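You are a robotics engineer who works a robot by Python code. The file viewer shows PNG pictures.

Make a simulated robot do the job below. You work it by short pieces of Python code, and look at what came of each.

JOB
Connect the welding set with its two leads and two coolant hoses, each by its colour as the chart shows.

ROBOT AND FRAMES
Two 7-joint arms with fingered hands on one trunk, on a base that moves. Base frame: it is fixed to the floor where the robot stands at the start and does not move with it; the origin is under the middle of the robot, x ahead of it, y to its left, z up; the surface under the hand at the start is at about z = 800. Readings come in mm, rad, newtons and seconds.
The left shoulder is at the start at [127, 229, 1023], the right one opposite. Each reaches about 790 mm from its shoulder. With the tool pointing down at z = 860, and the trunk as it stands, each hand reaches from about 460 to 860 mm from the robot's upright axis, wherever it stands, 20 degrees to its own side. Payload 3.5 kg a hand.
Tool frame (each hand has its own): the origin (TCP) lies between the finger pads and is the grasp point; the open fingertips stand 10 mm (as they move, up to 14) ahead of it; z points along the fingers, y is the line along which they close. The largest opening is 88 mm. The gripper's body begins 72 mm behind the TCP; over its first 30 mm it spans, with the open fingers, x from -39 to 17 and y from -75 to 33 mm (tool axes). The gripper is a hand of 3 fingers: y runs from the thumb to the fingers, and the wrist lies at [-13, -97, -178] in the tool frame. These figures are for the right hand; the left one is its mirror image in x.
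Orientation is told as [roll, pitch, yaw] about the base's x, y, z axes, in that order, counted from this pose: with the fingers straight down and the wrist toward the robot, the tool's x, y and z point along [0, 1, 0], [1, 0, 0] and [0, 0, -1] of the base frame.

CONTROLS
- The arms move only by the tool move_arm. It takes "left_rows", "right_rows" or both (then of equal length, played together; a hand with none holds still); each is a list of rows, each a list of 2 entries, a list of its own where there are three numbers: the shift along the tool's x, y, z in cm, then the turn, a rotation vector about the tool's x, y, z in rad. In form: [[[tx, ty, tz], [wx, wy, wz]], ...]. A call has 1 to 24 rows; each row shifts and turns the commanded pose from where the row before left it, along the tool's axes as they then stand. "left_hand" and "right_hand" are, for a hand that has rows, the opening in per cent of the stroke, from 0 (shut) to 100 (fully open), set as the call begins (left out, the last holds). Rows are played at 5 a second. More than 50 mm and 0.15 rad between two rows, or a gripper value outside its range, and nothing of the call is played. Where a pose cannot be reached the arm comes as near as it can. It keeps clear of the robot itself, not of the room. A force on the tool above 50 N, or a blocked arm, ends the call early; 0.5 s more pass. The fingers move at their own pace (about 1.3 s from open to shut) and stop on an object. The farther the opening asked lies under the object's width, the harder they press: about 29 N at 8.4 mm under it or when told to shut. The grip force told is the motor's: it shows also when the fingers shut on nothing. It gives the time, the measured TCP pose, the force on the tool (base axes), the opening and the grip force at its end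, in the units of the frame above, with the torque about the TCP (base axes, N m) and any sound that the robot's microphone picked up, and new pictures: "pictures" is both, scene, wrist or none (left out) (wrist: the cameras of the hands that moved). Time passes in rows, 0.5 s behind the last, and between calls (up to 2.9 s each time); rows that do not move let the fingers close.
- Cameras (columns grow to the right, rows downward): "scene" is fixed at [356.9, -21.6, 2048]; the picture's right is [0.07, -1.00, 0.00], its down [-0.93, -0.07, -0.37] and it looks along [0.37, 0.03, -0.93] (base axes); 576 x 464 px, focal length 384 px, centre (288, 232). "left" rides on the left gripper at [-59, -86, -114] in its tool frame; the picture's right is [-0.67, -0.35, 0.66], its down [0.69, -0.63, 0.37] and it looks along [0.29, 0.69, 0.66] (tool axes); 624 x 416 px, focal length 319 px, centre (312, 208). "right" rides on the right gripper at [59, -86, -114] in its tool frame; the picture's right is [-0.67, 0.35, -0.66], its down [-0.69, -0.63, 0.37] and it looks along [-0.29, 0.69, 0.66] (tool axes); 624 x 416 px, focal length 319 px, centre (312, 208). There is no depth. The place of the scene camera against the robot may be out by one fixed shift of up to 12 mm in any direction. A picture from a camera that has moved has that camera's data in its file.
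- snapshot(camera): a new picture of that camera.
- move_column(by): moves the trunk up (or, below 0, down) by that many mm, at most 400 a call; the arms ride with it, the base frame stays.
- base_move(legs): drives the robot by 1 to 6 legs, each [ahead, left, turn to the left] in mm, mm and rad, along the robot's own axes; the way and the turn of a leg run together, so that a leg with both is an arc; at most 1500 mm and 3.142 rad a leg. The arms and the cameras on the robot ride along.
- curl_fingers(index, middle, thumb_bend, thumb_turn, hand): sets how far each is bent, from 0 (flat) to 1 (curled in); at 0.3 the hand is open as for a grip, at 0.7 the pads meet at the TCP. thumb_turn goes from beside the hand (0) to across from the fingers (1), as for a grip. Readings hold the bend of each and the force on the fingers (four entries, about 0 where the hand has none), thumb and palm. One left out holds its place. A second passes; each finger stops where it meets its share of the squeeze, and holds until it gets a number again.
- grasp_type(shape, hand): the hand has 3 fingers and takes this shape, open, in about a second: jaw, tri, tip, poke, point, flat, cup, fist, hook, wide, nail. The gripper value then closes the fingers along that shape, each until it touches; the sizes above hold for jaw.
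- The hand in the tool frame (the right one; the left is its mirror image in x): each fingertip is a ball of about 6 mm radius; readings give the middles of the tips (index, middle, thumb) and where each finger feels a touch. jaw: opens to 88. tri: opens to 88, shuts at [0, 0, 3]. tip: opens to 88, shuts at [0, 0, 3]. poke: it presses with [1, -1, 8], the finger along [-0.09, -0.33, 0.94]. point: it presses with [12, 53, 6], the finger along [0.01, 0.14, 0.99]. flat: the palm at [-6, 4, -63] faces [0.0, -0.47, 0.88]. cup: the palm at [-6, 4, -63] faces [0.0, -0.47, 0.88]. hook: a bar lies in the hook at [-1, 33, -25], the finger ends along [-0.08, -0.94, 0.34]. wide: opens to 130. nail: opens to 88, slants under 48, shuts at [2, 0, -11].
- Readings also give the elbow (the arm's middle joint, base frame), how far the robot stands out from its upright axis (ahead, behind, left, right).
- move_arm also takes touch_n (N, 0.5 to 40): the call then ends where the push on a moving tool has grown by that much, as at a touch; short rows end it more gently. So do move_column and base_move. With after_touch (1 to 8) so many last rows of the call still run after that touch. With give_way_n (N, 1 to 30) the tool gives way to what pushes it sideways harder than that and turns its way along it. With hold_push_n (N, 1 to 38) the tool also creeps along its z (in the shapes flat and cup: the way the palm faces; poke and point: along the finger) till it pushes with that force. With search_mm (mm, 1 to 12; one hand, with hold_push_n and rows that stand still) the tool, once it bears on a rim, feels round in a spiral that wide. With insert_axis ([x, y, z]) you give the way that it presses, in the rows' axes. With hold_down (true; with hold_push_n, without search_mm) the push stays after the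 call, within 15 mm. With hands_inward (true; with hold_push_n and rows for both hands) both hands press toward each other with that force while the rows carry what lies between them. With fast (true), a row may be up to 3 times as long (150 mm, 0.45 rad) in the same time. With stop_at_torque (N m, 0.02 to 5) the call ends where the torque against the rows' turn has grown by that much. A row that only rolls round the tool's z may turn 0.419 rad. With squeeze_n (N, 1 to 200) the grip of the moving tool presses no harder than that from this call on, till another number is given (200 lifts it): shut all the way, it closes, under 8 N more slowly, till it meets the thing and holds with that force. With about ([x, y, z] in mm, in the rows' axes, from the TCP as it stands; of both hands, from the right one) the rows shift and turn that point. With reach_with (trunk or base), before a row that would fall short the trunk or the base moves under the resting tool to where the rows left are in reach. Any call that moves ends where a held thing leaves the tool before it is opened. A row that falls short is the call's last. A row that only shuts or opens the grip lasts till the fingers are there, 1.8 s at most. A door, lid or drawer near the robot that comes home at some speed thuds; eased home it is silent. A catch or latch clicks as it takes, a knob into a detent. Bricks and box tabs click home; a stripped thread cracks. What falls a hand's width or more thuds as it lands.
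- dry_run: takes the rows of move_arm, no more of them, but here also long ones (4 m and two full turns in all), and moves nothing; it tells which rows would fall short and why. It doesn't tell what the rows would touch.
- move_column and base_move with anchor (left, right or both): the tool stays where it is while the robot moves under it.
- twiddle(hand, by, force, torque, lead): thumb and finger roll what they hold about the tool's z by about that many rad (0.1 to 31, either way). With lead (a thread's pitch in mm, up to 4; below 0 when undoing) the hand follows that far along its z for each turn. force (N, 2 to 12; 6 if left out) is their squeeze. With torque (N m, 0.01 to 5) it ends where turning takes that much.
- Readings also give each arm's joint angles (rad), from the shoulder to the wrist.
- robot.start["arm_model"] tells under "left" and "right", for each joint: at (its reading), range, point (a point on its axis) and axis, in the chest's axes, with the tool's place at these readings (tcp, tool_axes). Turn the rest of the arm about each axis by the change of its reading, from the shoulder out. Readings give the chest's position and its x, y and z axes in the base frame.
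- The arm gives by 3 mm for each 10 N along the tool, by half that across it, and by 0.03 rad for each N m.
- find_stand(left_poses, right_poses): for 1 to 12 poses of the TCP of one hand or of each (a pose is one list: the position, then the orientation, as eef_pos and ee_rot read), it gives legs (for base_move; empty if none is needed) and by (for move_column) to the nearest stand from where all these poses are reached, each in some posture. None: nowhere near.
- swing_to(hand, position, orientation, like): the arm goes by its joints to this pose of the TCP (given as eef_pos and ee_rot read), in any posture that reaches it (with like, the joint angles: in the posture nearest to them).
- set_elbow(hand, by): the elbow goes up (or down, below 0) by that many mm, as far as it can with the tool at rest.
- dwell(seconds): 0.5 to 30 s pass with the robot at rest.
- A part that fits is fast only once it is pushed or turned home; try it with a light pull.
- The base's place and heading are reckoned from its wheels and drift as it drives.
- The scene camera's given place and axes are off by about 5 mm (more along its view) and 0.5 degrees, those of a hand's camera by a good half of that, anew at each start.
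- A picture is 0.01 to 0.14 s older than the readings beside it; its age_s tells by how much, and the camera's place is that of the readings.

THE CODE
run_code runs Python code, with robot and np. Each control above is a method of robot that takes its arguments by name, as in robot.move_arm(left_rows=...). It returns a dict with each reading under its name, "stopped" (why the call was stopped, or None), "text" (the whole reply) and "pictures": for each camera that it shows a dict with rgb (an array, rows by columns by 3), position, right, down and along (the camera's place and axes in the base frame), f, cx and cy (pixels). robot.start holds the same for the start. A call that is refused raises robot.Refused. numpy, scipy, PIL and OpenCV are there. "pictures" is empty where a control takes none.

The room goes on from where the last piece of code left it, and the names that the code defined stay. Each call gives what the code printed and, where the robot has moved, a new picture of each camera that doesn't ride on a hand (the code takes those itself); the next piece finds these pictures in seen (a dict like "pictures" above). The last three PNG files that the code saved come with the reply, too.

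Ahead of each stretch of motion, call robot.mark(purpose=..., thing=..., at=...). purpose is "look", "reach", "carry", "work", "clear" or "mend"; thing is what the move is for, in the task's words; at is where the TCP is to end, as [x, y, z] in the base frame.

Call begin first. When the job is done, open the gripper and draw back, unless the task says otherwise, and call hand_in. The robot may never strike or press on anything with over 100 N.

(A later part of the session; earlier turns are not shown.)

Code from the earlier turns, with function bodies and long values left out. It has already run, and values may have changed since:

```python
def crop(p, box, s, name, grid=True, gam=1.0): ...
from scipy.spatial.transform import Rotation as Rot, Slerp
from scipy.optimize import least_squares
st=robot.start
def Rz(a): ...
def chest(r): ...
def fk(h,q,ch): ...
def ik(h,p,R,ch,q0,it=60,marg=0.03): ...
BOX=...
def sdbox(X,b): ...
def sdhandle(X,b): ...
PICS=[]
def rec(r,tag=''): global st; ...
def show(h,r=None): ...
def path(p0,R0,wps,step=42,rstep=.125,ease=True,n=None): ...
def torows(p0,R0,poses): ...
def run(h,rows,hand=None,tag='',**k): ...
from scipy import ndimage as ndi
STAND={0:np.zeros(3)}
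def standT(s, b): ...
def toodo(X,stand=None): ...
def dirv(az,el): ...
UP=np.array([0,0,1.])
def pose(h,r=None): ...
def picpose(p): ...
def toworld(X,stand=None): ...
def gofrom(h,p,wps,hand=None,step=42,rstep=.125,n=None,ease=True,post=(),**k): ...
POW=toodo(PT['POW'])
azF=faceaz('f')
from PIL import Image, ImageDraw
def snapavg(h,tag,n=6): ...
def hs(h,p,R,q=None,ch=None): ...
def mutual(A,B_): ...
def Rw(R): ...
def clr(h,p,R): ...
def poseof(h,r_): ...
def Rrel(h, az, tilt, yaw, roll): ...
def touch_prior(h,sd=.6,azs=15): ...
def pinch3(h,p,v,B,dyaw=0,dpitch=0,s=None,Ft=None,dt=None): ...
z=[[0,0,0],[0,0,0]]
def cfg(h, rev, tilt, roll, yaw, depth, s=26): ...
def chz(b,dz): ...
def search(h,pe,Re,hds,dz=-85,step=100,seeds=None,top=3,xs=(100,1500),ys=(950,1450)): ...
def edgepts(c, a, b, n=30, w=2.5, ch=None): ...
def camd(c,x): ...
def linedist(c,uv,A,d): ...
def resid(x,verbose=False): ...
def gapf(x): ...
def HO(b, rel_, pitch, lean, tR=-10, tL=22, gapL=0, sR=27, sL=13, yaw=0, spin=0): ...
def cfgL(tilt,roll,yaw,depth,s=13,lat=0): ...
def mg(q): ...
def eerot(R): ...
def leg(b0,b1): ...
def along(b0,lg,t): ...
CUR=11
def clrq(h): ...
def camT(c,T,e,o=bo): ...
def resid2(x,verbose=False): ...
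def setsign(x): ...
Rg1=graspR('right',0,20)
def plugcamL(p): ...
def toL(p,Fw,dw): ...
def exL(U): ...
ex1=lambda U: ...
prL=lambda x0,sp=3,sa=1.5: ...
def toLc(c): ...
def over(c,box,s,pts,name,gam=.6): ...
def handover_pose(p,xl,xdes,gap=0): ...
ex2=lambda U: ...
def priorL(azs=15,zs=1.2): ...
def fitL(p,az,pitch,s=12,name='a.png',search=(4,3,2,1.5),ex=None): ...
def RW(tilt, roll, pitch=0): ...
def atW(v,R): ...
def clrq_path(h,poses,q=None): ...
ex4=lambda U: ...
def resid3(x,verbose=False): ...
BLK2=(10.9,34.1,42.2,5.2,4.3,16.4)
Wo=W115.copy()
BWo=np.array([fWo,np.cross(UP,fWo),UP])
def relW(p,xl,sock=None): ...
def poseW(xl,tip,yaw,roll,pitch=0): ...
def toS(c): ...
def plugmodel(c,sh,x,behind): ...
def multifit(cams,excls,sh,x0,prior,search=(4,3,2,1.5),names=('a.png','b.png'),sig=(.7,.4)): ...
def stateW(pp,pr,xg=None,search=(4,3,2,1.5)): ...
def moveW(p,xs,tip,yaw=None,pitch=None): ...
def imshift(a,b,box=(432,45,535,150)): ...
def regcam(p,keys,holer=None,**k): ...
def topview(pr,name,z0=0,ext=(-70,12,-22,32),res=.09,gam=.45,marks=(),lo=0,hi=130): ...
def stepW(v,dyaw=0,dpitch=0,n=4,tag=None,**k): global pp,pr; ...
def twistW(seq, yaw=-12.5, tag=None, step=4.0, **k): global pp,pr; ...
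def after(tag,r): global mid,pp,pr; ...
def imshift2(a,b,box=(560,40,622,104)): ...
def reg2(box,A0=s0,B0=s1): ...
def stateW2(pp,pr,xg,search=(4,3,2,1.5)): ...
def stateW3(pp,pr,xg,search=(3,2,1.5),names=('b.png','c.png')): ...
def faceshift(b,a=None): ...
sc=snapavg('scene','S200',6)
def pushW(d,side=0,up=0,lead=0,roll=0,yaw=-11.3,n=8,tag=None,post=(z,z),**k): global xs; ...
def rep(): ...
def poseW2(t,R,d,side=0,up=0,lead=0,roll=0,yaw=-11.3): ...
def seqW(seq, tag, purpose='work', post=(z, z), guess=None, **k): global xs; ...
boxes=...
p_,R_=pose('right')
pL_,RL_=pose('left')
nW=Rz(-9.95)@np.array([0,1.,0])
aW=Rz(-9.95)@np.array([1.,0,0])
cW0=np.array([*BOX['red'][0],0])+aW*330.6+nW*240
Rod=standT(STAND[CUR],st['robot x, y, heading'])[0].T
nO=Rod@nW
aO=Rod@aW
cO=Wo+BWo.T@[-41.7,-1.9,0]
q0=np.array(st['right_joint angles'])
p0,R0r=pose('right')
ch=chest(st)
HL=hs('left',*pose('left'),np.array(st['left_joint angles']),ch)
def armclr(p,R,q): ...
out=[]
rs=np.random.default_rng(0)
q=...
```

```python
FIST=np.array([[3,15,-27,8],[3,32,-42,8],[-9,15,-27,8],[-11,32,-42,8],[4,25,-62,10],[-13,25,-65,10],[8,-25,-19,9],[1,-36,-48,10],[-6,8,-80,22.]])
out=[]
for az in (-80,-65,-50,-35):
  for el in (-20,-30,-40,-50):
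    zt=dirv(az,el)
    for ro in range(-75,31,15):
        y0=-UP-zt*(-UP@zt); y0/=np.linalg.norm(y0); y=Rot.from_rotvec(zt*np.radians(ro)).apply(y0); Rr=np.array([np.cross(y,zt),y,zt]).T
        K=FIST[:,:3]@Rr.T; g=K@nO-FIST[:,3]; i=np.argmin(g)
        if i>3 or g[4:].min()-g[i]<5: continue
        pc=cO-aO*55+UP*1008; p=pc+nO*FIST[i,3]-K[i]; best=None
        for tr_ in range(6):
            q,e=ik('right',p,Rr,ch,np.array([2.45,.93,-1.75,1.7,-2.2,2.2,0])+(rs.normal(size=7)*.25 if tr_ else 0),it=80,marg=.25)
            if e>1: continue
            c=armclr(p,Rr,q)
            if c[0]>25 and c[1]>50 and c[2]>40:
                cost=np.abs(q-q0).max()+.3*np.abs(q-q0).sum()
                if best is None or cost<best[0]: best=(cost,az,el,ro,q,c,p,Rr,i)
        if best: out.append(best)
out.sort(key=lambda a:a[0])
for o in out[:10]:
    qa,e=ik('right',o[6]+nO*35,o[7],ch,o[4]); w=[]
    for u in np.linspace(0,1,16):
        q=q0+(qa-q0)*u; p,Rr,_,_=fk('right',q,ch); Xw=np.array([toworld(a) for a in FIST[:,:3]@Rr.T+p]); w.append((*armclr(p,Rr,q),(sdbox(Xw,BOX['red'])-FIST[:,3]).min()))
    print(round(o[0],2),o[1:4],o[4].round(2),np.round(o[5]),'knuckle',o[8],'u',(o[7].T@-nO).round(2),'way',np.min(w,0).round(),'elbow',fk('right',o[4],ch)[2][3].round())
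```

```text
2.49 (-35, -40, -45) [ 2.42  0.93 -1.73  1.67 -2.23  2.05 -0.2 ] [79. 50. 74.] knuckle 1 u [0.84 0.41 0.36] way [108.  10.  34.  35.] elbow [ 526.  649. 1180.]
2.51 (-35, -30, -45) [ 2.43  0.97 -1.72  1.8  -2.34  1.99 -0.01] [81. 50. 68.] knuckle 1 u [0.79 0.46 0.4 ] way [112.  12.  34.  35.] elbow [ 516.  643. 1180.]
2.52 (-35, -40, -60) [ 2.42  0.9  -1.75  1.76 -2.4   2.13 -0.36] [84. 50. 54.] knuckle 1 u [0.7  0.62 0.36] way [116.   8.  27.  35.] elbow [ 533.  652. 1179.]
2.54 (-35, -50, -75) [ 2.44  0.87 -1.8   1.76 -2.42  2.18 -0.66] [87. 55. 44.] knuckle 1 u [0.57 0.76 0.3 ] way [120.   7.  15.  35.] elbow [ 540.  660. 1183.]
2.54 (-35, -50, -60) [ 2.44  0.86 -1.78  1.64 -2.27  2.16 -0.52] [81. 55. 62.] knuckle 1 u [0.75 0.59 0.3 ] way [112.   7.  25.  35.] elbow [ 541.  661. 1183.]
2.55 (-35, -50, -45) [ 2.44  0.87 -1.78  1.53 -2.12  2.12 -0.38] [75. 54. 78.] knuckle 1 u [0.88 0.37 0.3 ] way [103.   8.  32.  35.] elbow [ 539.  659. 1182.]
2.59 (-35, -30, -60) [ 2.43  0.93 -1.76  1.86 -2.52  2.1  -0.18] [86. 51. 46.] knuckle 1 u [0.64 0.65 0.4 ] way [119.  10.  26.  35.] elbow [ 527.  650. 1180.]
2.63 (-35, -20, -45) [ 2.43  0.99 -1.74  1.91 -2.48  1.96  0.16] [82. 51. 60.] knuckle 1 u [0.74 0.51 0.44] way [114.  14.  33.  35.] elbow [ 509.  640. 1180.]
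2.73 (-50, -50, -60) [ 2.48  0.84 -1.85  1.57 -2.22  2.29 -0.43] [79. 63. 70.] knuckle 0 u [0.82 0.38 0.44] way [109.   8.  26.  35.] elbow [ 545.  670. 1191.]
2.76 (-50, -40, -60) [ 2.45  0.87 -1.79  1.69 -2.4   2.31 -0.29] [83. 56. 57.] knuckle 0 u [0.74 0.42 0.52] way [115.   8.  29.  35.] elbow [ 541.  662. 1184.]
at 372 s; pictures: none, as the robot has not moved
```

```python
o=out[1]; qa,e=ik('right',o[6]+nO*35,o[7],ch,o[4]); pA,RA,qA=o[6]+nO*35,o[7],qa
def raise_elbow(q,by):
    z0=fk('right',q,ch)[2][3][2]; p,Rr,_,_=fk('right',q,ch)
    for _ in range(300):
        x,Rx,pts,axs=fk('right',q,ch)
        if pts[3][2]>=z0+by: break
        J=np.vstack([np.cross(axs,x-pts).T/300,axs.T]); nv=np.linalg.svd(J)[2][-1]
        nv*=np.sign(fk('right',q+nv*1e-3,ch)[2][3][2]-pts[3][2]); q,_e=ik('right',p,Rr,ch,q+nv*.02)
    return q
for by in (40,70,100):
    q1=raise_elbow(q0.copy(),by); w=[]
    for u in np.linspace(0,1,16):
        q=q1+(qa-q1)*u; p,Rr,_,_=fk('right',q,ch); Xw=np.array([toworld(a) for a in FIST[:,:3]@Rr.T+p]); w.append((*armclr(p,Rr,q),(sdbox(Xw,BOX['red'])-FIST[:,3]).min()))
    print(by,q1.round(2),fk('right',q1,ch)[2][3].round(),np.min(w,0).round())
    ps_=path(p0,R0r,[((p0+pA)/2+nO*10+UP*20,Slerp([0,1],Rot.from_matrix([R0r,RA]))(.55).as_matrix()),(pA,RA)]); q=q1.copy(); w=[]
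    for p,Rr in ps_:
        q,e=ik('right',p,Rr,ch,q); w.append((*armclr(p,Rr,q),-e))
    print('   rows',len(ps_),np.min(w,0).round(),q.round(2),fk('right',q,ch)[2][3].round())
print(pA,eerot(RA) if callable(eerot) else None,qA)
```

```text
40 [ 2.06  1.43 -0.99  1.93 -1.43  0.87 -1.01] [ 389.  584. 1121.] [108.  36.  45.  35.]
   rows 14 [112.  58.  45.  -0.] [ 2.45  0.9  -1.71  1.81 -2.32  2.03  0.04] [ 532.  658. 1187.]
70 [ 2.32  1.48 -1.33  1.93 -1.24  0.72 -1.06] [ 372.  598. 1151.] [105.  51.  45.  35.]
   rows 14 [112.  88.  45.  -0.] [ 2.63  0.85 -1.95  1.81 -2.08  1.79  0.17] [ 526.  686. 1222.]
100 [ 2.62  1.49 -1.71  1.93 -1.01  0.59 -1.17] [ 358.  616. 1180.] [104.  56.  45.  33.]
   rows 14 [112. 108.  45.  -0.] [ 2.8   0.77 -2.18  1.8  -1.85  1.54  0.25] [ 523.  724. 1254.]
[ 834.4   667.5  1004.76] [0.8860771237926135, 0.6590580358264093, -2.6453091739937182] [ 2.45  0.9  -1.7   1.81 -2.33  2.04  0.04]
at 372 s; pictures: none, as the robot has not moved
```

```python
r=seqW([(2,0,-10,-1,0,0),(3,-17.5,-10.5,-3.5,0,3)],143,purpose='mend',guess=[-8.4,2.5,0,-11.6,2],post=())
robot.mark(purpose='reach',thing='power source, whose corner blocks the WORK plug',at=pA.tolist())
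r=rec(robot.set_elbow(hand='right',by=40)); show('right'); print(clrq('right'))
```

```text
err 0.0 q [ 2.14  0.49 -1.8   1.56 -2.2   0.54  0.95] elbow [ 903. 1031. 1085.] {'fing': (-3, 'red'), 'thumb': (-4, 'red'), 'palm': (30, 'table'), 'flange': (58, 'green'), 'cam': (49, 'green')} mutual [161, 155, 155]
t 374.0 stopped None | pos [822.0, 622.9, 854.0] rot [0.178, 1.471, 1.724] F [-3.7, -2.3, -0.1] T [0.04, 0.04, -0.01] gap 5.7 grip 28.4
  tips [[-1.6, 11.7, -9.1], [7.7, -2.2, -49.0], [2.9, -4.7, -12.9]] ff [23.1, 0.0, 0.1, 0.0, 20.3, 0.0] q [2.157, 0.504, -1.801, 1.557, -2.171, 0.543, 0.916] elbow [911.8, 1039.5, 1085.7] chest [500.1, 1088.3, 1004.1]
  extra {'left_touch': [[-3.1, 10.2, -9.5], None, [0.5, -0.4, -12.1]], "left joints allow a turn about the tool's z of": [0.873, -3.491]}
  pinch [-49.69   8.26  -5.82] F [-3.48 -2.62 -0.1 ] heard None red shift px [0.39 0.38]
  tip [ 7.13 -1.12  0.43] yaw,pitch [-12.78   4.25] sd [0.12 0.15 0.18 0.58 0.57] cost 13.0 [47, 15] corner: behind tip 47.3 from axis 12.0
  tips (s,left,up) [array([40.5, -4.1, -9.5]), array([44. , -3.2,  7.5])]
[ -8.82   2.5   -0.78 -12.78   4.25] [[-3.1, 10.2, -9.5], None, [0.5, -0.4, -12.1]]
  plug axes: F [-2.8 -3.3 -0.1] |F| 4.4 T about pinch [ 35.  44. -53.] roll 95.2
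t 375.0 stopped None | pos [820.7, 752.6, 1197.9] rot [1.661, 0.702, -0.671] F [0.5, -0.1, -0.3] T [0.03, 0.0, 0.01] gap 38.9 grip 0.1
  tips [[1.4, 24.8, -9.5], [-8.4, -3.3, -39.5], [0.8, -25.7, -11.3]] ff [0.1, 0.0, 0.1, 0.1, 0.0, 0.0] q [2.025, 1.431, -0.956, 1.932, -1.435, 0.873, -1.016] elbow [390.4, 589.7, 1119.8] chest [498.9, 1089.6, 1005.6]
  extra {'left_touch': [[-3.8, 9.8, -9.9], None, [-0.1, -0.1, -13.7]]}
{'fing': (139, 'red'), 'thumb': (178, 'red'), 'palm': (137, 'red'), 'flange': (152, 'red'), 'cam': (220, 'red'), 'wrist': (151, 'red'), 'upper': (59, 'red'), 'fore': (65, 'red')}
at 375 s; pictures: scene, a.png, b.png, c.png
```

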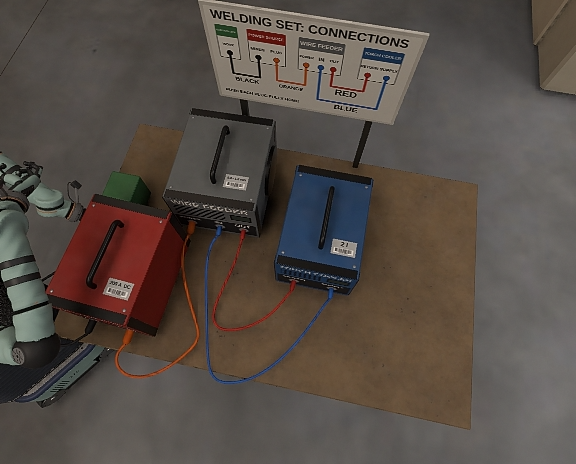

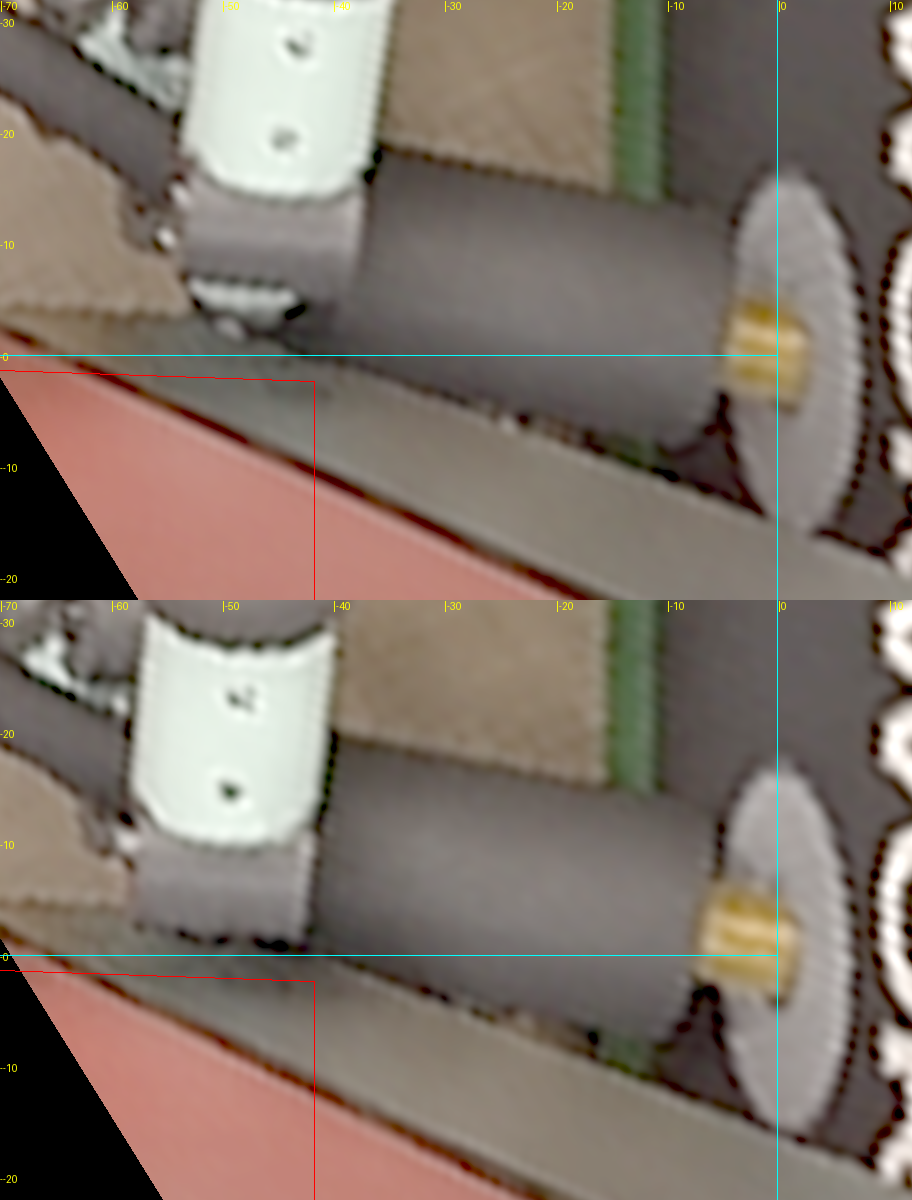

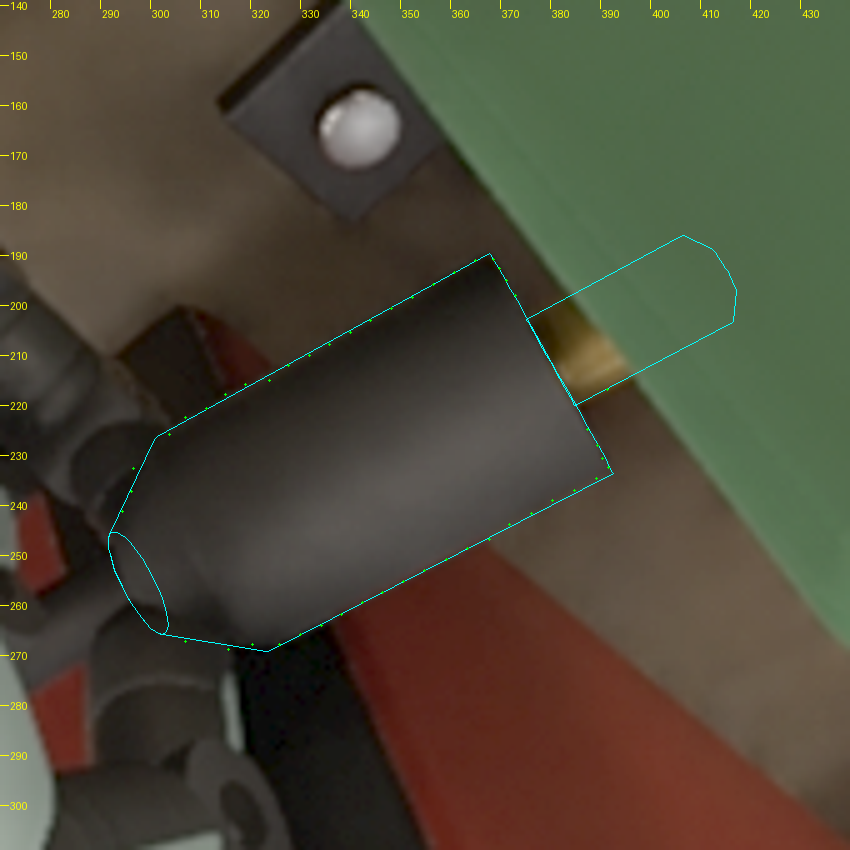

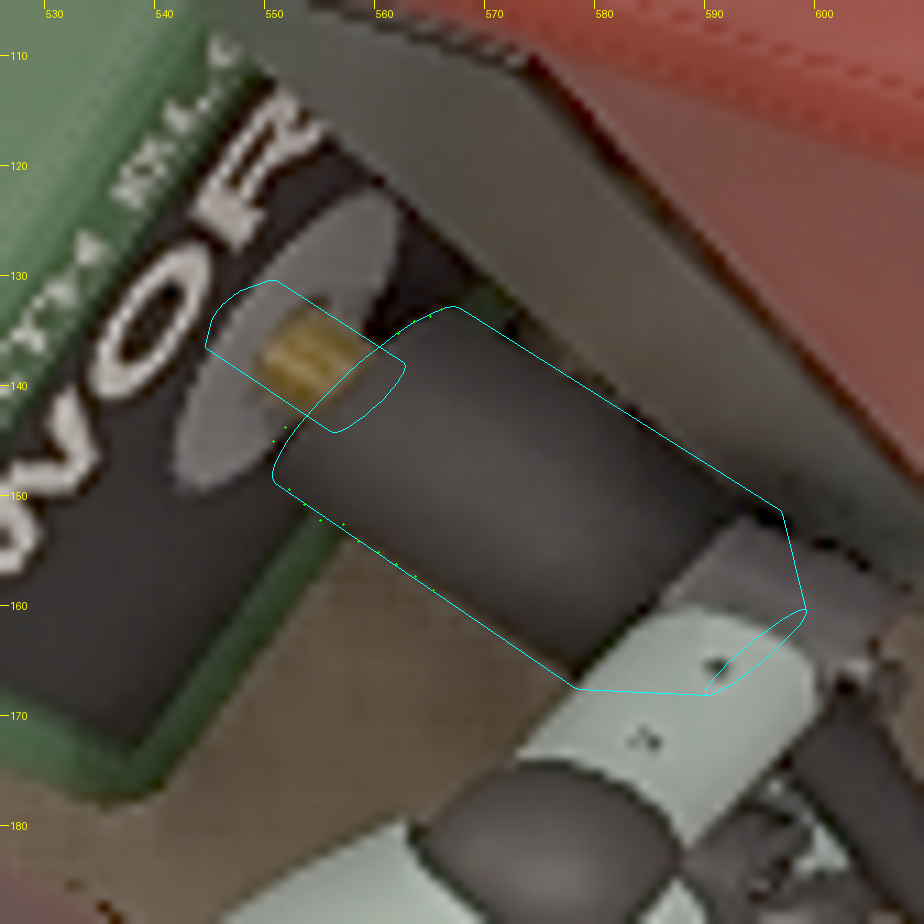

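```python
p0,R0r=pose('right'); ch=chest(st)
ps_=path(p0,R0r,[((p0+pA)/2+nO*10+UP*20,Slerp([0,1],Rot.from_matrix([R0r,RA]))(.55).as_matrix()),(pA-nO*12,RA)]); rows=torows(p0,R0r,ps_)
clrq_path('right',ps_); d_=robot.dry_run(right_rows=rows); print(d_['text'][:400])
if 'short' not in d_['text'].split('\n')[0] or 'no row' in d_['text'].lower() or 'none' in d_['text'].lower():
    robot.mark(purpose='reach',thing='power source, whose corner blocks the WORK plug',at=ps_[-1][0].tolist())
    rec(robot.grasp_type(shape='fist',hand='right')); r=run('right',rows); print(clrq('right')); show('left')
    pr_=snapavg('right','R60',4); Image.fromarray(pr_['rgb']).resize((1248,832),Image.LANCZOS).save('a.png')
```

```text
err 0.0 q [ 2.43  0.95 -1.69  1.83 -2.35  2.04  0.01] elbow [ 527.  651. 1182.] {'fing': (16, 'red'), 'thumb': (36, 'red'), 'palm': (43, 'red'), 'upper': (53, 'red')} mutual [152, 146, 139, 132, 124, 115, 106, 97, 87, 77, 69, 59, 47, 42]
every row is in reach
right fingertips at the last pose, as now bent (base frame): [[809.0, 653.0, 996.0], [810.0, 685.0, 1022.0], [844.0, 673.0, 1028.0]]
t 380.5 stopped None | pos [834.6, 657.9, 1004.2] rot [0.885, 0.654, -2.643] F [-0.7, -0.4, -0.6] T [0.02, 0.01, -0.02] gap 0.0 grip 0.0
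  tips [[5.6, -5.4, -47.5], [-7.5, -6.2, -48.1], [15.4, 15.0, -16.0]] ff [0.0, 0.1, 0.0, 0.0, 0.1, 0.0] q [2.436, 0.942, -1.689, 1.838, -2.354, 2.051, 0.012] elbow [529.6, 652.9, 1187.0] chest [499.2, 1089.5, 1006.0]
  extra {'left_touch': [[-3.9, 10.1, -10.1], None, [-1.1, 0.2, -11.8]], "right joints allow a turn about the tool's z of": [2.967, -1.571]}
{'fing': (18, 'red'), 'thumb': (39, 'red'), 'palm': (45, 'red'), 'flange': (103, 'red'), 'cam': (126, 'red'), 'wrist': (141, 'red'), 'upper': (55, 'red'), 'fore': (92, 'red')}
t 380.5 stopped None | pos [821.4, 622.7, 853.1] rot [0.168, 1.472, 1.71] F [-5.3, -4.9, -0.7] T [0.0, 0.08, -0.03] gap 5.6 grip 29.1
  tips [[-1.6, 11.7, -9.1], [7.7, -2.2, -49.0], [1.6, -2.5, -14.2]] ff [19.2, 0.1, 0.0, 0.1, 14.8, 0.1] q [2.157, 0.501, -1.805, 1.553, -2.169, 0.536, 0.918] elbow [908.2, 1039.7, 1085.1] chest [499.2, 1089.5, 1006.0]
  extra {'left_touch': [[-3.9, 10.1, -10.1], None, [-1.1, 0.2, -11.8]], "right joints allow a turn about the tool's z of": [2.967, -1.571]}
at 381 s; pictures: scene, a.png
```

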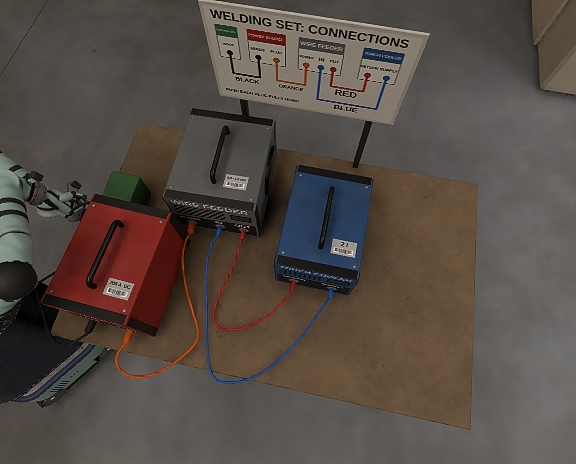

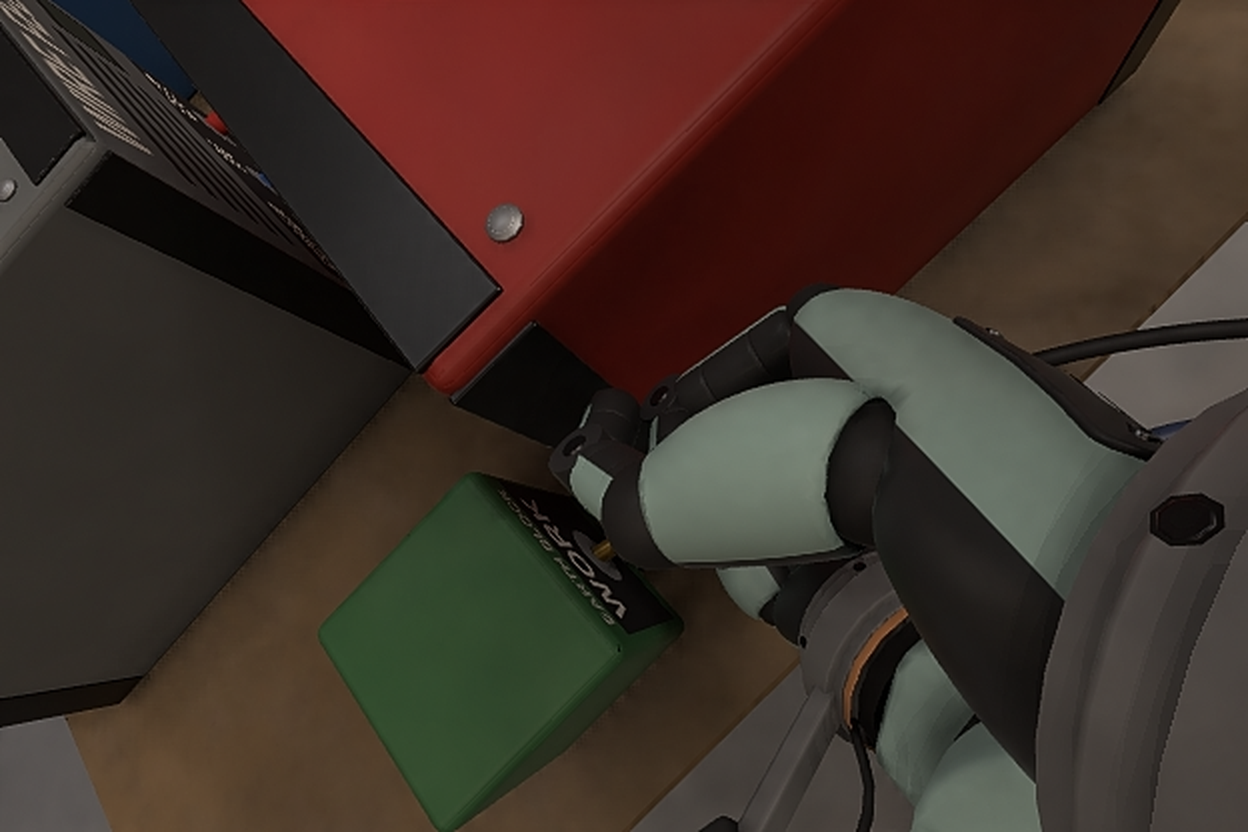

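```python
def both_push(dl,dr,ul,ur,n,post=2,**k):
    pl,Rl=pose('left'); p2,R2=pose('right'); vl=(-nO*dl+UP*ul)/n; vr=(-nO*dr+UP*ur)/n
    L=[[(Rl.T@vl/10).tolist(),[0,0,0]]]*n+[z]*post; Rr=[[(R2.T@vr/10).tolist(),[0,0,0]]]*n+[z]*post
    r=rec(robot.move_arm(left_rows=L,right_rows=Rr,**k)); print('t',r['t'],r['stopped'],r.get('heard'))
    for h in ('left','right'):
        F=np.array(r.get(h+'_mean force',r[h+'_wrist_force'])); print(h,r[h+'_eef_pos'],'F along,out,up',np.round([F@aO,F@nO,F[2]],1),'|F|',np.linalg.norm(F).round(1),'ff',r[h+'_finger forces'],'touch',r.get(h+'_touch'),'tips',r[h+'_fingertips'])
    print('chest',r['chest position'],'base',r['robot x, y, heading'],clrq('right')['upper']); return r
p2,R2=pose('right'); print('thumb tip from the rear corner (along,out,z)',[(p2+R2@np.array(st['right_fingertips'][2])-cO)@v for v in (aO,nO,UP)])
sD=np.mean([robot.snapshot(camera='scene')['pictures']['scene']['rgb'] for _ in range(20)],0)
pp=snapavg('left','L144',4); t,R=picpose(pp); t2,Rn_=poseW2(t,R,0,-.5,1.5,0,4)
robot.mark(purpose='reach',thing='power source, whose corner blocks the WORK plug',at=t2.tolist())
r=gofrom('left',pp,[(t2,Rn_)],hand=0,n=2,ease=False,squeeze_n=4)
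robot.mark(purpose='work',thing='slide the power source a few millimetres away from the WORK plug',at=(t2-nO*5).tolist())
r=both_push(15,27,2.5,2.5,8)
```

```text
thumb tip from the rear corner (along,out,z) [np.float64(-23.15360694825146), np.float64(20.91260095231145), np.float64(1012.832498086658)]
t 381.4 stopped None | pos [821.0, 623.4, 853.4] rot [-0.015, 1.409, 1.529] F [-6.2, -1.9, -0.6] T [-0.04, 0.03, -0.03] gap 2.8 grip 5.0
  tips [[-1.8, 13.2, -7.4], [6.8, -2.6, -50.2], [0.9, -3.9, -11.5]] ff [8.6, 0.0, 0.1, 0.0, 9.0, 0.1] q [2.208, 0.482, -1.838, 1.532, -2.014, 0.562, 0.799] elbow [900.2, 1034.8, 1098.5] chest [499.1, 1089.7, 1006.0]
  extra {'left_touch': [[-3.6, 9.4, -9.4], None, [-2.2, -0.8, -10.1]], "left joints allow a turn about the tool's z of": [0.873, -3.491]}
  touch(plug frame) [[-6.6, -9.4, 7.6], None, [-5.5, 0.8, 8.7]] tips [[-4.2, -13.2, 6.3], [-10.8, 2.6, 49.5], [-3.1, 3.9, 11.1]]
t 383.9 None None
left [819.7, 620.6, 856.3] F along,out,up [-7.7 17.6 -6.3] |F| 20.2 ff [12.3, 0.0, 0.1, 0.0, 4.7, 0.0] touch [[-3.8, 11.0, -7.4], None, [-3.3, -0.6, -12.3]] tips [[-1.7, 14.5, -9.6], [7.3, -3.3, -49.1], [-0.2, -2.9, -12.8]]
right [832.3, 642.6, 1008.9] F along,out,up [-1.  20.2 -0. ] |F| 20.2 ff [0.1, 0.0, 0.1, 0.0, 22.2, 0.0] touch [None, None, [16.8, 18.6, -10.5]] tips [[4.5, -3.5, -48.1], [-7.5, -6.2, -48.1], [12.7, 13.9, -16.2]]
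chest [499.9, 1098.0, 1007.1] base [438.4, 1138.7, -0.67] (61, 'red')
at 384 s; pictures: scene
```

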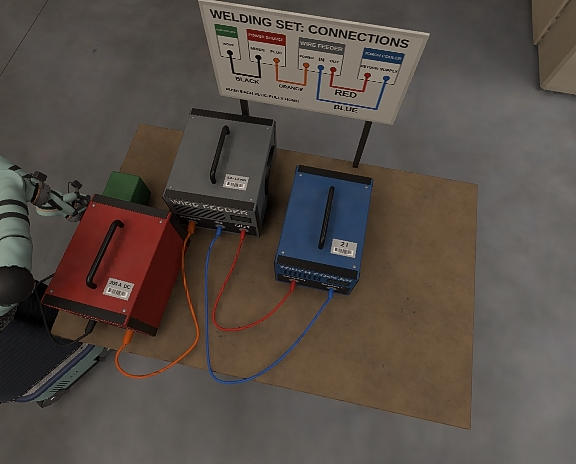

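```python
r=both_push(12,11.5,2,5,6,post=3)
sE=np.mean([robot.snapshot(camera='scene')['pictures']['scene']['rgb'] for _ in range(12)],0)
print({k:reg2(b,sD,sE).tolist() for k,b in boxes.items()})
pr_=snapavg('right','R61',2); pl_=snapavg('left','L145',2); Image.fromarray(np.vstack([pr_['rgb'],pl_['rgb']])).resize((936,1248),Image.LANCZOS).save('a.png')
```

```text
t 386.0 None None
left [822.5, 611.5, 857.4] F along,out,up [-6.8 24.8 -5.9] |F| 26.4 ff [19.4, 0.0, 0.0, 0.0, 19.0, 0.1] touch [[-1.1, 9.9, -7.1], None, [3.1, -22.2, -10.1]] tips [[-1.3, 14.3, -10.1], [7.3, -3.3, -49.1], [-1.2, -2.9, -13.0]]
right [834.8, 633.9, 1012.5] F along,out,up [  3.5  35.8 -11.5] |F| 37.7 ff [0.1, 0.1, 0.0, 0.0, 37.3, 0.0] touch [None, None, [17.6, 18.7, -10.4]] tips [[4.5, -3.5, -48.1], [-7.5, -6.2, -48.1], [14.3, 14.4, -14.7]]
chest [503.2, 1099.6, 1006.2] base [438.5, 1138.7, -0.67] (60, 'red')
{'red rear': [2258.0, 103.0], 'red handle': [932.0, 332.0], 'red label': [414.0, 319.0], 'green': [19.0, 1.0], 'grey': [21.0, 1.0], 'blue': [3.0, -2.0]}
at 386 s; pictures: scene, a.png
```

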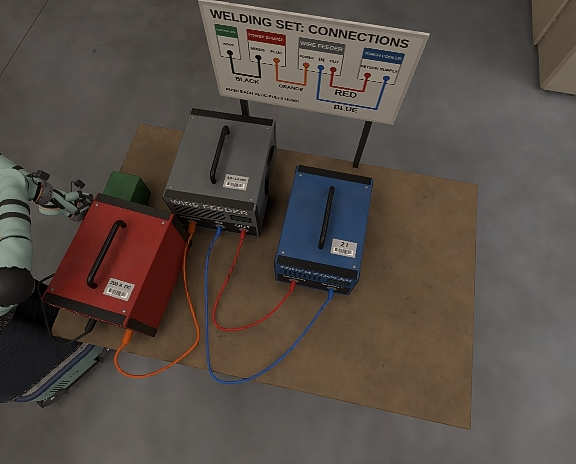

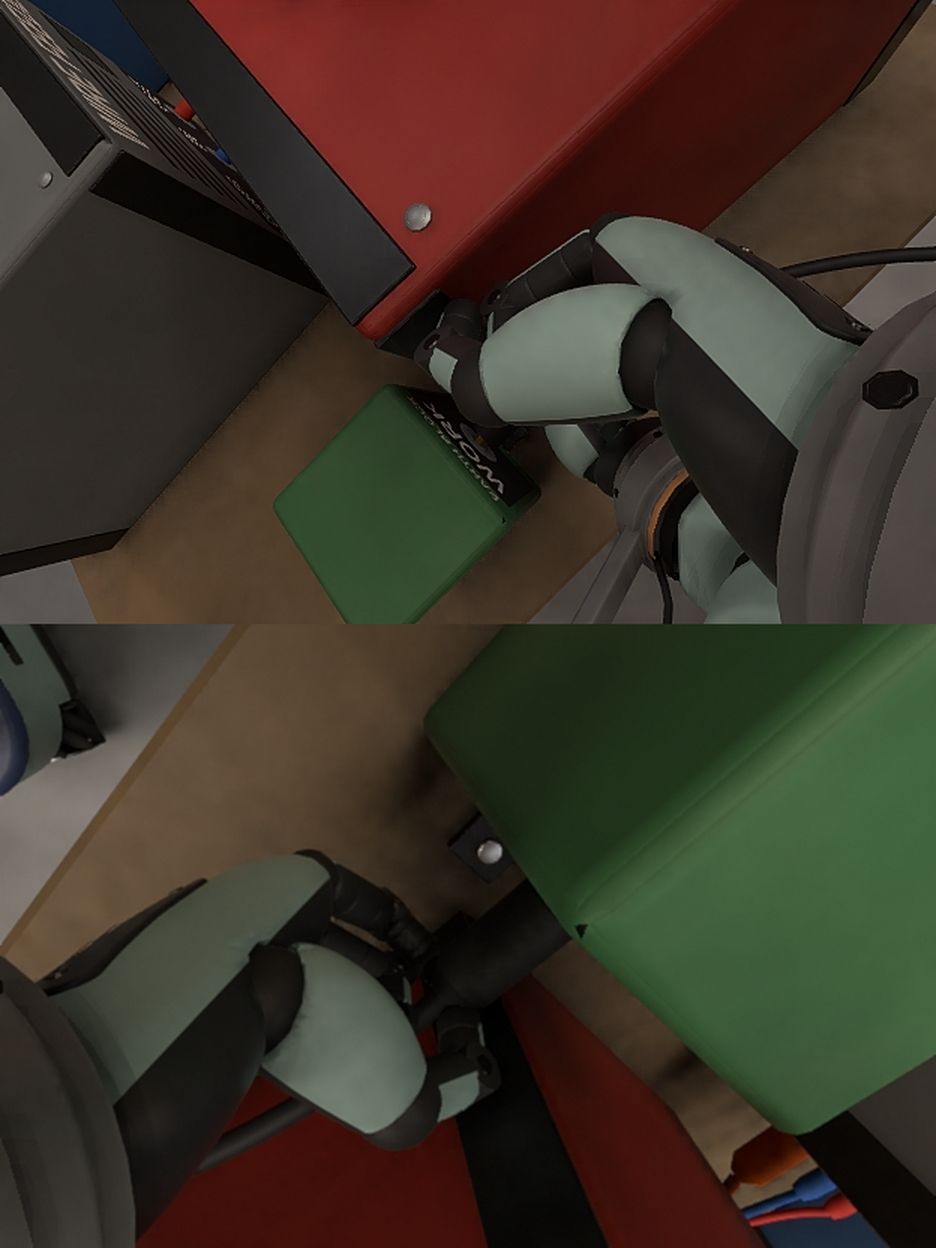

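```python
print('POW',POW,azF,'red rear-right corner (start)',np.array([*BOX['red'][0],0])+aW*330.6)
A=sD.round().astype(np.uint8); B_=sE.round().astype(np.uint8); box=(160,205,215,275)
f=lambda im:np.array(Image.fromarray((255*(im[box[1]:box[3],box[0]:box[2]]/255.)**.6).astype(np.uint8)).resize(((box[2]-box[0])*12,(box[3]-box[1])*12),Image.BICUBIC))
Image.fromarray(np.hstack([f(A),f(B_)])).save('a.png')
crop(pl_,(440,320,624,416),6,'b.png',gam=.5)
print([(p_['tag']) for p_ in PICS if p_['h']=='left'][38:52])
bx={'screw RL':(88,200,100,212),'screw RR':(155,216,167,228),'screw FR':(118,304,130,316),'label':(100,275,138,302),'screw FL':(46,288,58,300)}
print({k:reg2(b,sD,sE).tolist() for k,b in bx.items()})
```

```text
POW [837.51 340.   854.38] -4.853185333059622 red rear-right corner (start) [787.77 347.01   0.  ]
['L39', 'L40', 'L41', 'L42', 'L43', 'L44', 'L45', 'L46', 'L47', 'L48', 'L49', 'L50', 'L51', 'L52']
{'screw RL': [3232.0, -621.0], 'screw RR': [2296.0, 1153.0], 'screw FR': [-281.0, 584.0], 'label': [414.0, 319.0], 'screw FL': [979.0, -1550.0]}
at 386 s; pictures: a.png, b.png
```

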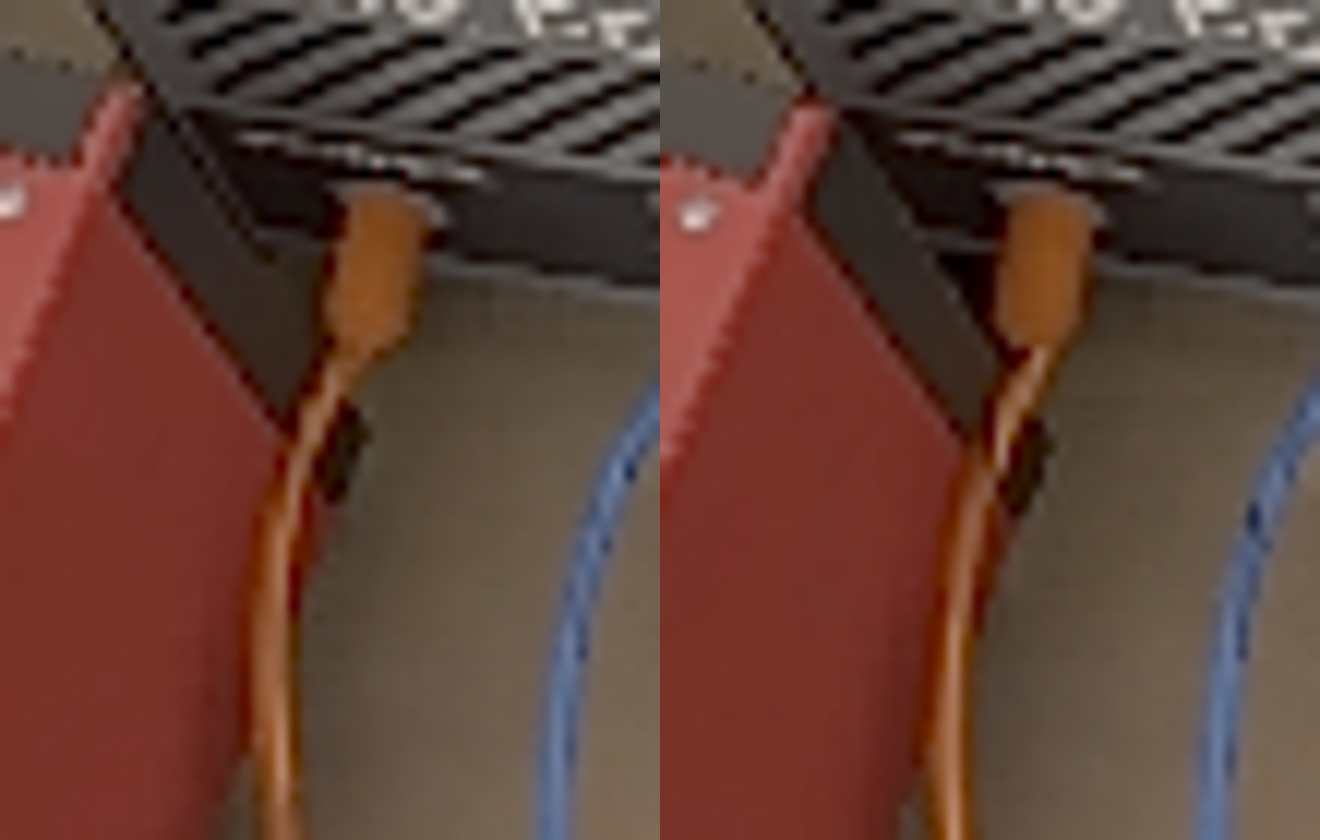

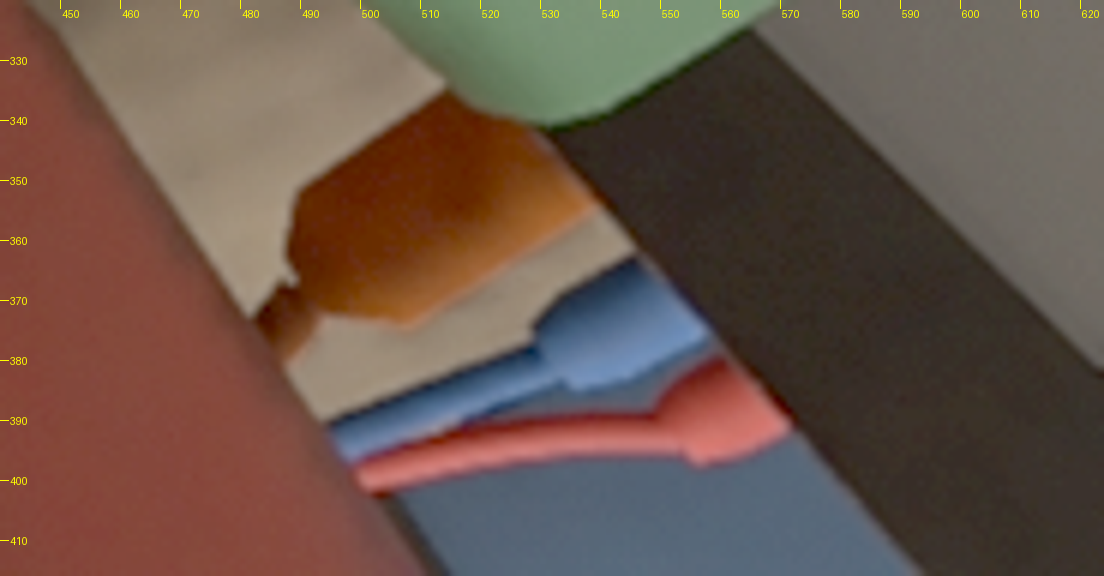

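```python
scn=dict(sc); ztop=1036.5
def onz_(c,uv,z_):
    d=c['along']+c['right']*(uv[0]-c['cx'])/c['f']+c['down']*(uv[1]-c['cy'])/c['f']; return c['position']+d*(z_-c['position'][2])/d[2]
def redmove(sA_,sB_):
    bx={'RL':(90,202,98,210),'RR':(157,218,166,226),'FR':(120,306,128,314),'label':(104,278,134,300)}; A=[];B_=[]
    for k,b in bx.items():
        u=np.array([(b[0]+b[2])/2,(b[1]+b[3])/2]); g0=GUESS[k]
        Af=ndi.gaussian_filter(sA_,(.8,.8,0)); Bf=ndi.gaussian_filter(sB_,(.8,.8,0)); yy,xx=[a_.ravel() for a_ in np.mgrid[b[1]:b[3],b[0]:b[2]]]
        f=lambda s:np.concatenate([ndi.map_coordinates(Bf[...,c_],[yy+s[1],xx+s[0]],order=3)*s[2]+s[3+c_]-Af[yy,xx,c_] for c_ in range(3)])
        s=least_squares(f,[*g0,1,0,0,0.],loss='soft_l1',f_scale=3).x[:2]; A.append(onz_(scn,u,ztop)); B_.append(onz_(scn,u+s,ztop))
    A=np.array(A);B_=np.array(B_); c0=A.mean(0)
    mv=lambda x,X:(X-c0)@Rz(x[2]).T+c0+[x[0],x[1],0]
    s=least_squares(lambda x:(mv(x,A)-B_)[:,:2].ravel(),[0,0,0.]); print('red move',s.x.round(2),'res',s.fun.round(2))
    for nm,X in [('rear-left',cW0),('rear-right',cW0-nW*240),('front-left',cW0-aW*330.6),('front-right',cW0-aW*330.6-nW*240)]: print(nm,(mv(s.x,X)-X)[:2].round(1),'in socket axes',(BWo@Rod@(mv(s.x,X)-X))[:2].round(1))
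GUESS={'RL':(3.2,-.6),'RR':(2.3,1.1),'FR':(-.3,.6),'label':(.4,.3)}
redmove(sD,sE)
def stateW1(pp,xg,search=(5,4,3,2,1.5)):
    cl=regcam(pp,['FLv','Ft','Rt','Lb'],excl=lambda U:(U[:,0]<372)&(U[:,1]>290)|(U[:,0]<270),verbose=False)
    tc=plugcamL(pp); Q=np.array([cl['right'],cl['down'],cl['along']]).T@np.array([tc['right'],tc['down'],tc['along']]); P2S=lambda X:cl['position']+Q@(X-tc['position'])
    tips=np.array([P2S(a) for a in pp['tips']@Rg1.T]); xg=np.array(xg,float)
    def prior(x):
        d=dirv(x[3],x[4]); m=x[:3]-d*x[0]/d[0]; return np.array([(m[1]-.2)/.4,m[2]/.4,(x[0]-xg[0])/3,(x[3]-xg[3])/5,(x[4]-xg[4])/5])
    exl=lambda U,X,S:(np.hypot(U[:,0]-316,U[:,1]-293)<19)|(U[:,0]<284)|(X[:,0]>.46-(cl['position'][0]-.46)*(49-X[:,1])/max(cl['position'][1]-49,1)-1)
    x=multifit([cl],[exl],BLK2,xg,prior,search=search,names=('b.png',)); d=dirv(*x[3:]); l=np.cross(UP,d); l/=np.linalg.norm(l); u=np.cross(d,l)
    print('  tips (s,left,up)',[np.array([(x[:3]-a)@d,(a-x[:3])@l,(a-x[:3])@u]).round(1) for a in tips[[0,2]]],'in socket',tips[[0,2]].round(1).tolist()); return x
pp=snapavg('left','L146',8); xs=stateW1(pp,[-7,.4,0,-2,0]); print(xs)
```

```text
red move [-0.69 -4.19 -1.69] res [ 0.21  0.18 -0.08 -0.08 -0.05 -0.11 -0.09  0.01]
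rear-left [ 3.  -9.2] in socket axes [ 4.2 -8.7]
rear-right [-3.9 -7.9] in socket axes [-2.8 -8.4]
front-left [4.9 0.4] in socket axes [4.8 1. ]
front-right [-2.1  1.7] in socket axes [-2.3  1.4]
  tip [11.8  -0.39  0.07] yaw,pitch [-2.66  0.66] sd [0.51 0.24 0.3  1.21 1.46] cost 5.1 [36] corner: behind tip 53.4 from axis 4.4
  tips (s,left,up) [array([43.1, -5.6, -9.8]), array([43. , -5.4,  7.6])] in socket [[-47.7, -3.2, -10.4], [-47.8, -3.0, 7.0]]
[-4.58  0.38 -0.12 -2.66  0.66]
at 386 s; pictures: b.png
```

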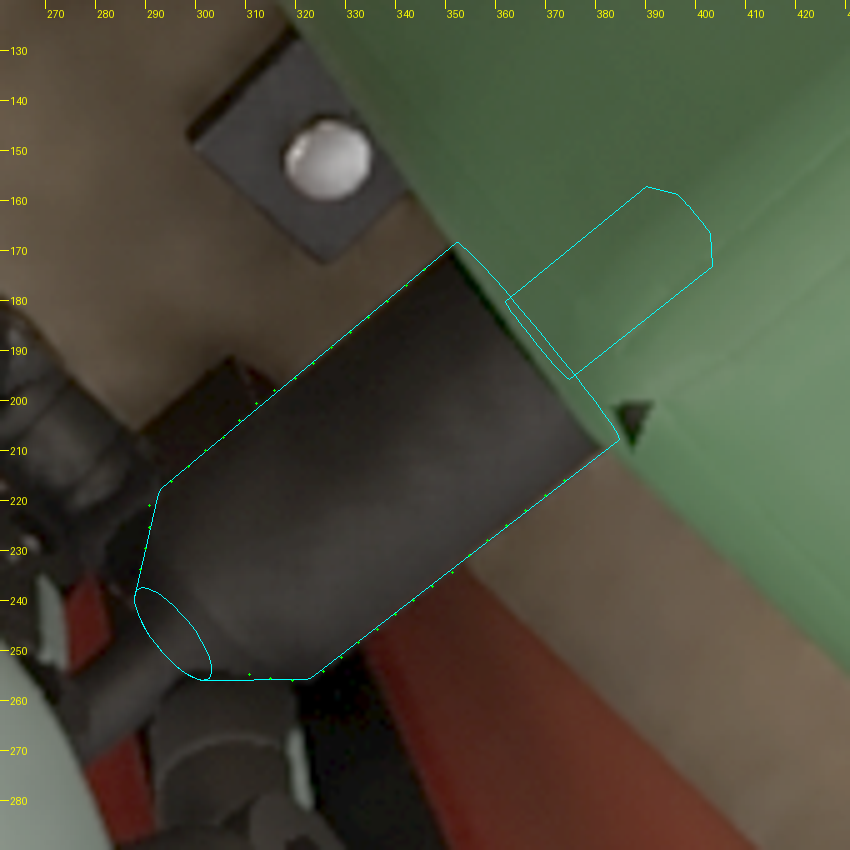

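```python
pl,Rl=pose('left'); p2,R2=pose('right'); rw=lambda R,v:[(R.T@v/10).tolist(),[0,0,0]]
L=[rw(Rl,(nO*15.5-UP*1.5)/4)]*4+[rw(Rl,nO*4.5/2)]*2+[z]*2
Rr=[rw(R2,(nO*22-UP*4)/4)]*4+[rw(R2,nO*9+UP*10),rw(R2,nO*8+UP*22),rw(R2,nO*4+UP*22),rw(R2,UP*8)]
robot.mark(purpose='clear',thing='power source',at=(p2+nO*24+UP*58).tolist())
r=rec(robot.move_arm(left_rows=L,right_rows=Rr)); show('left'); show('right')
sF=np.mean([robot.snapshot(camera='scene')['pictures']['scene']['rgb'] for _ in range(12)],0); redmove(sD,sF)
pp=snapavg('left','L147',8); xs=stateW1(pp,xs); print(xs); rep()
pr_=snapavg('right','R62',6); Image.fromarray(pr_['rgb']).resize((1248,832),Image.LANCZOS).save('a.png')
```

```text
t 388.0 stopped None | pos [821.7, 615.2, 855.2] rot [-0.009, 1.403, 1.536] F [-1.6, -4.4, 0.1] T [-0.01, 0.09, -0.06] gap 2.3 grip 3.9
  tips [[-1.6, 12.1, -8.0], [6.5, -2.5, -47.9], [-0.9, -5.3, -12.0]] ff [5.4, 0.0, 0.1, 0.1, 3.1, 0.0] q [2.217, 0.452, -1.847, 1.48, -1.936, 0.553, 0.74] elbow [893.2, 1028.3, 1099.3] chest [500.1, 1090.2, 1006.4]
  extra {'left_touch': [[-4.5, 10.7, -9.8], None, [-4.7, -2.2, -13.4]], "left joints allow a turn about the tool's z of": [0.698, -3.491], "right joints allow a turn about the tool's z of": [3.142, -1.571]}
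t 388.0 stopped None | pos [832.3, 663.3, 1070.1] rot [0.882, 0.657, -2.647] F [-0.2, -0.5, 0.3] T [-0.01, -0.01, -0.03] gap 0.0 grip 0.1
  tips [[4.5, -4.6, -48.4], [-7.5, -6.2, -48.1], [16.5, 14.9, -16.3]] ff [0.0, 0.1, 0.0, 0.0, 0.1, 0.1] q [2.574, 0.941, -1.696, 1.728, -2.281, 2.122, -0.15] elbow [514.0, 675.5, 1215.9] chest [500.1, 1090.2, 1006.4]
  extra {'left_touch': [[-4.5, 10.7, -9.8], None, [-4.7, -2.2, -13.4]], "left joints allow a turn about the tool's z of": [0.698, -3.491], "right joints allow a turn about the tool's z of": [3.142, -1.571]}
red move [-0.66 -4.14 -1.68] res [ 0.2   0.17 -0.11 -0.07 -0.02 -0.12 -0.08  0.02]
rear-left [ 3.  -9.2] in socket axes [ 4.2 -8.7]
rear-right [-3.9 -7.8] in socket axes [-2.8 -8.3]
front-left [4.9 0.4] in socket axes [4.8 1. ]
front-right [-2.1  1.7] in socket axes [-2.3  1.4]
  tip [11.49 -0.74  0.07] yaw,pitch [-5.16  1.13] sd [0.47 0.25 0.3  1.21 1.38] cost 1.5 [36] corner: behind tip 52.8 from axis 6.4
  tips (s,left,up) [array([43.1, -5.4, -9.8]), array([43.7, -4.5,  8. ])] in socket [[-48.0, -0.8, -10.9], [-48.9, 0.2, 6.9]]
[-4.84  0.74 -0.26 -5.16  1.13]
  plug axes: F [-0.8 -4.6  0.1] |F| 4.7 T about pinch [-19.  85. -70.] roll 99.4
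at 388 s; pictures: scene, b.png, a.png
```

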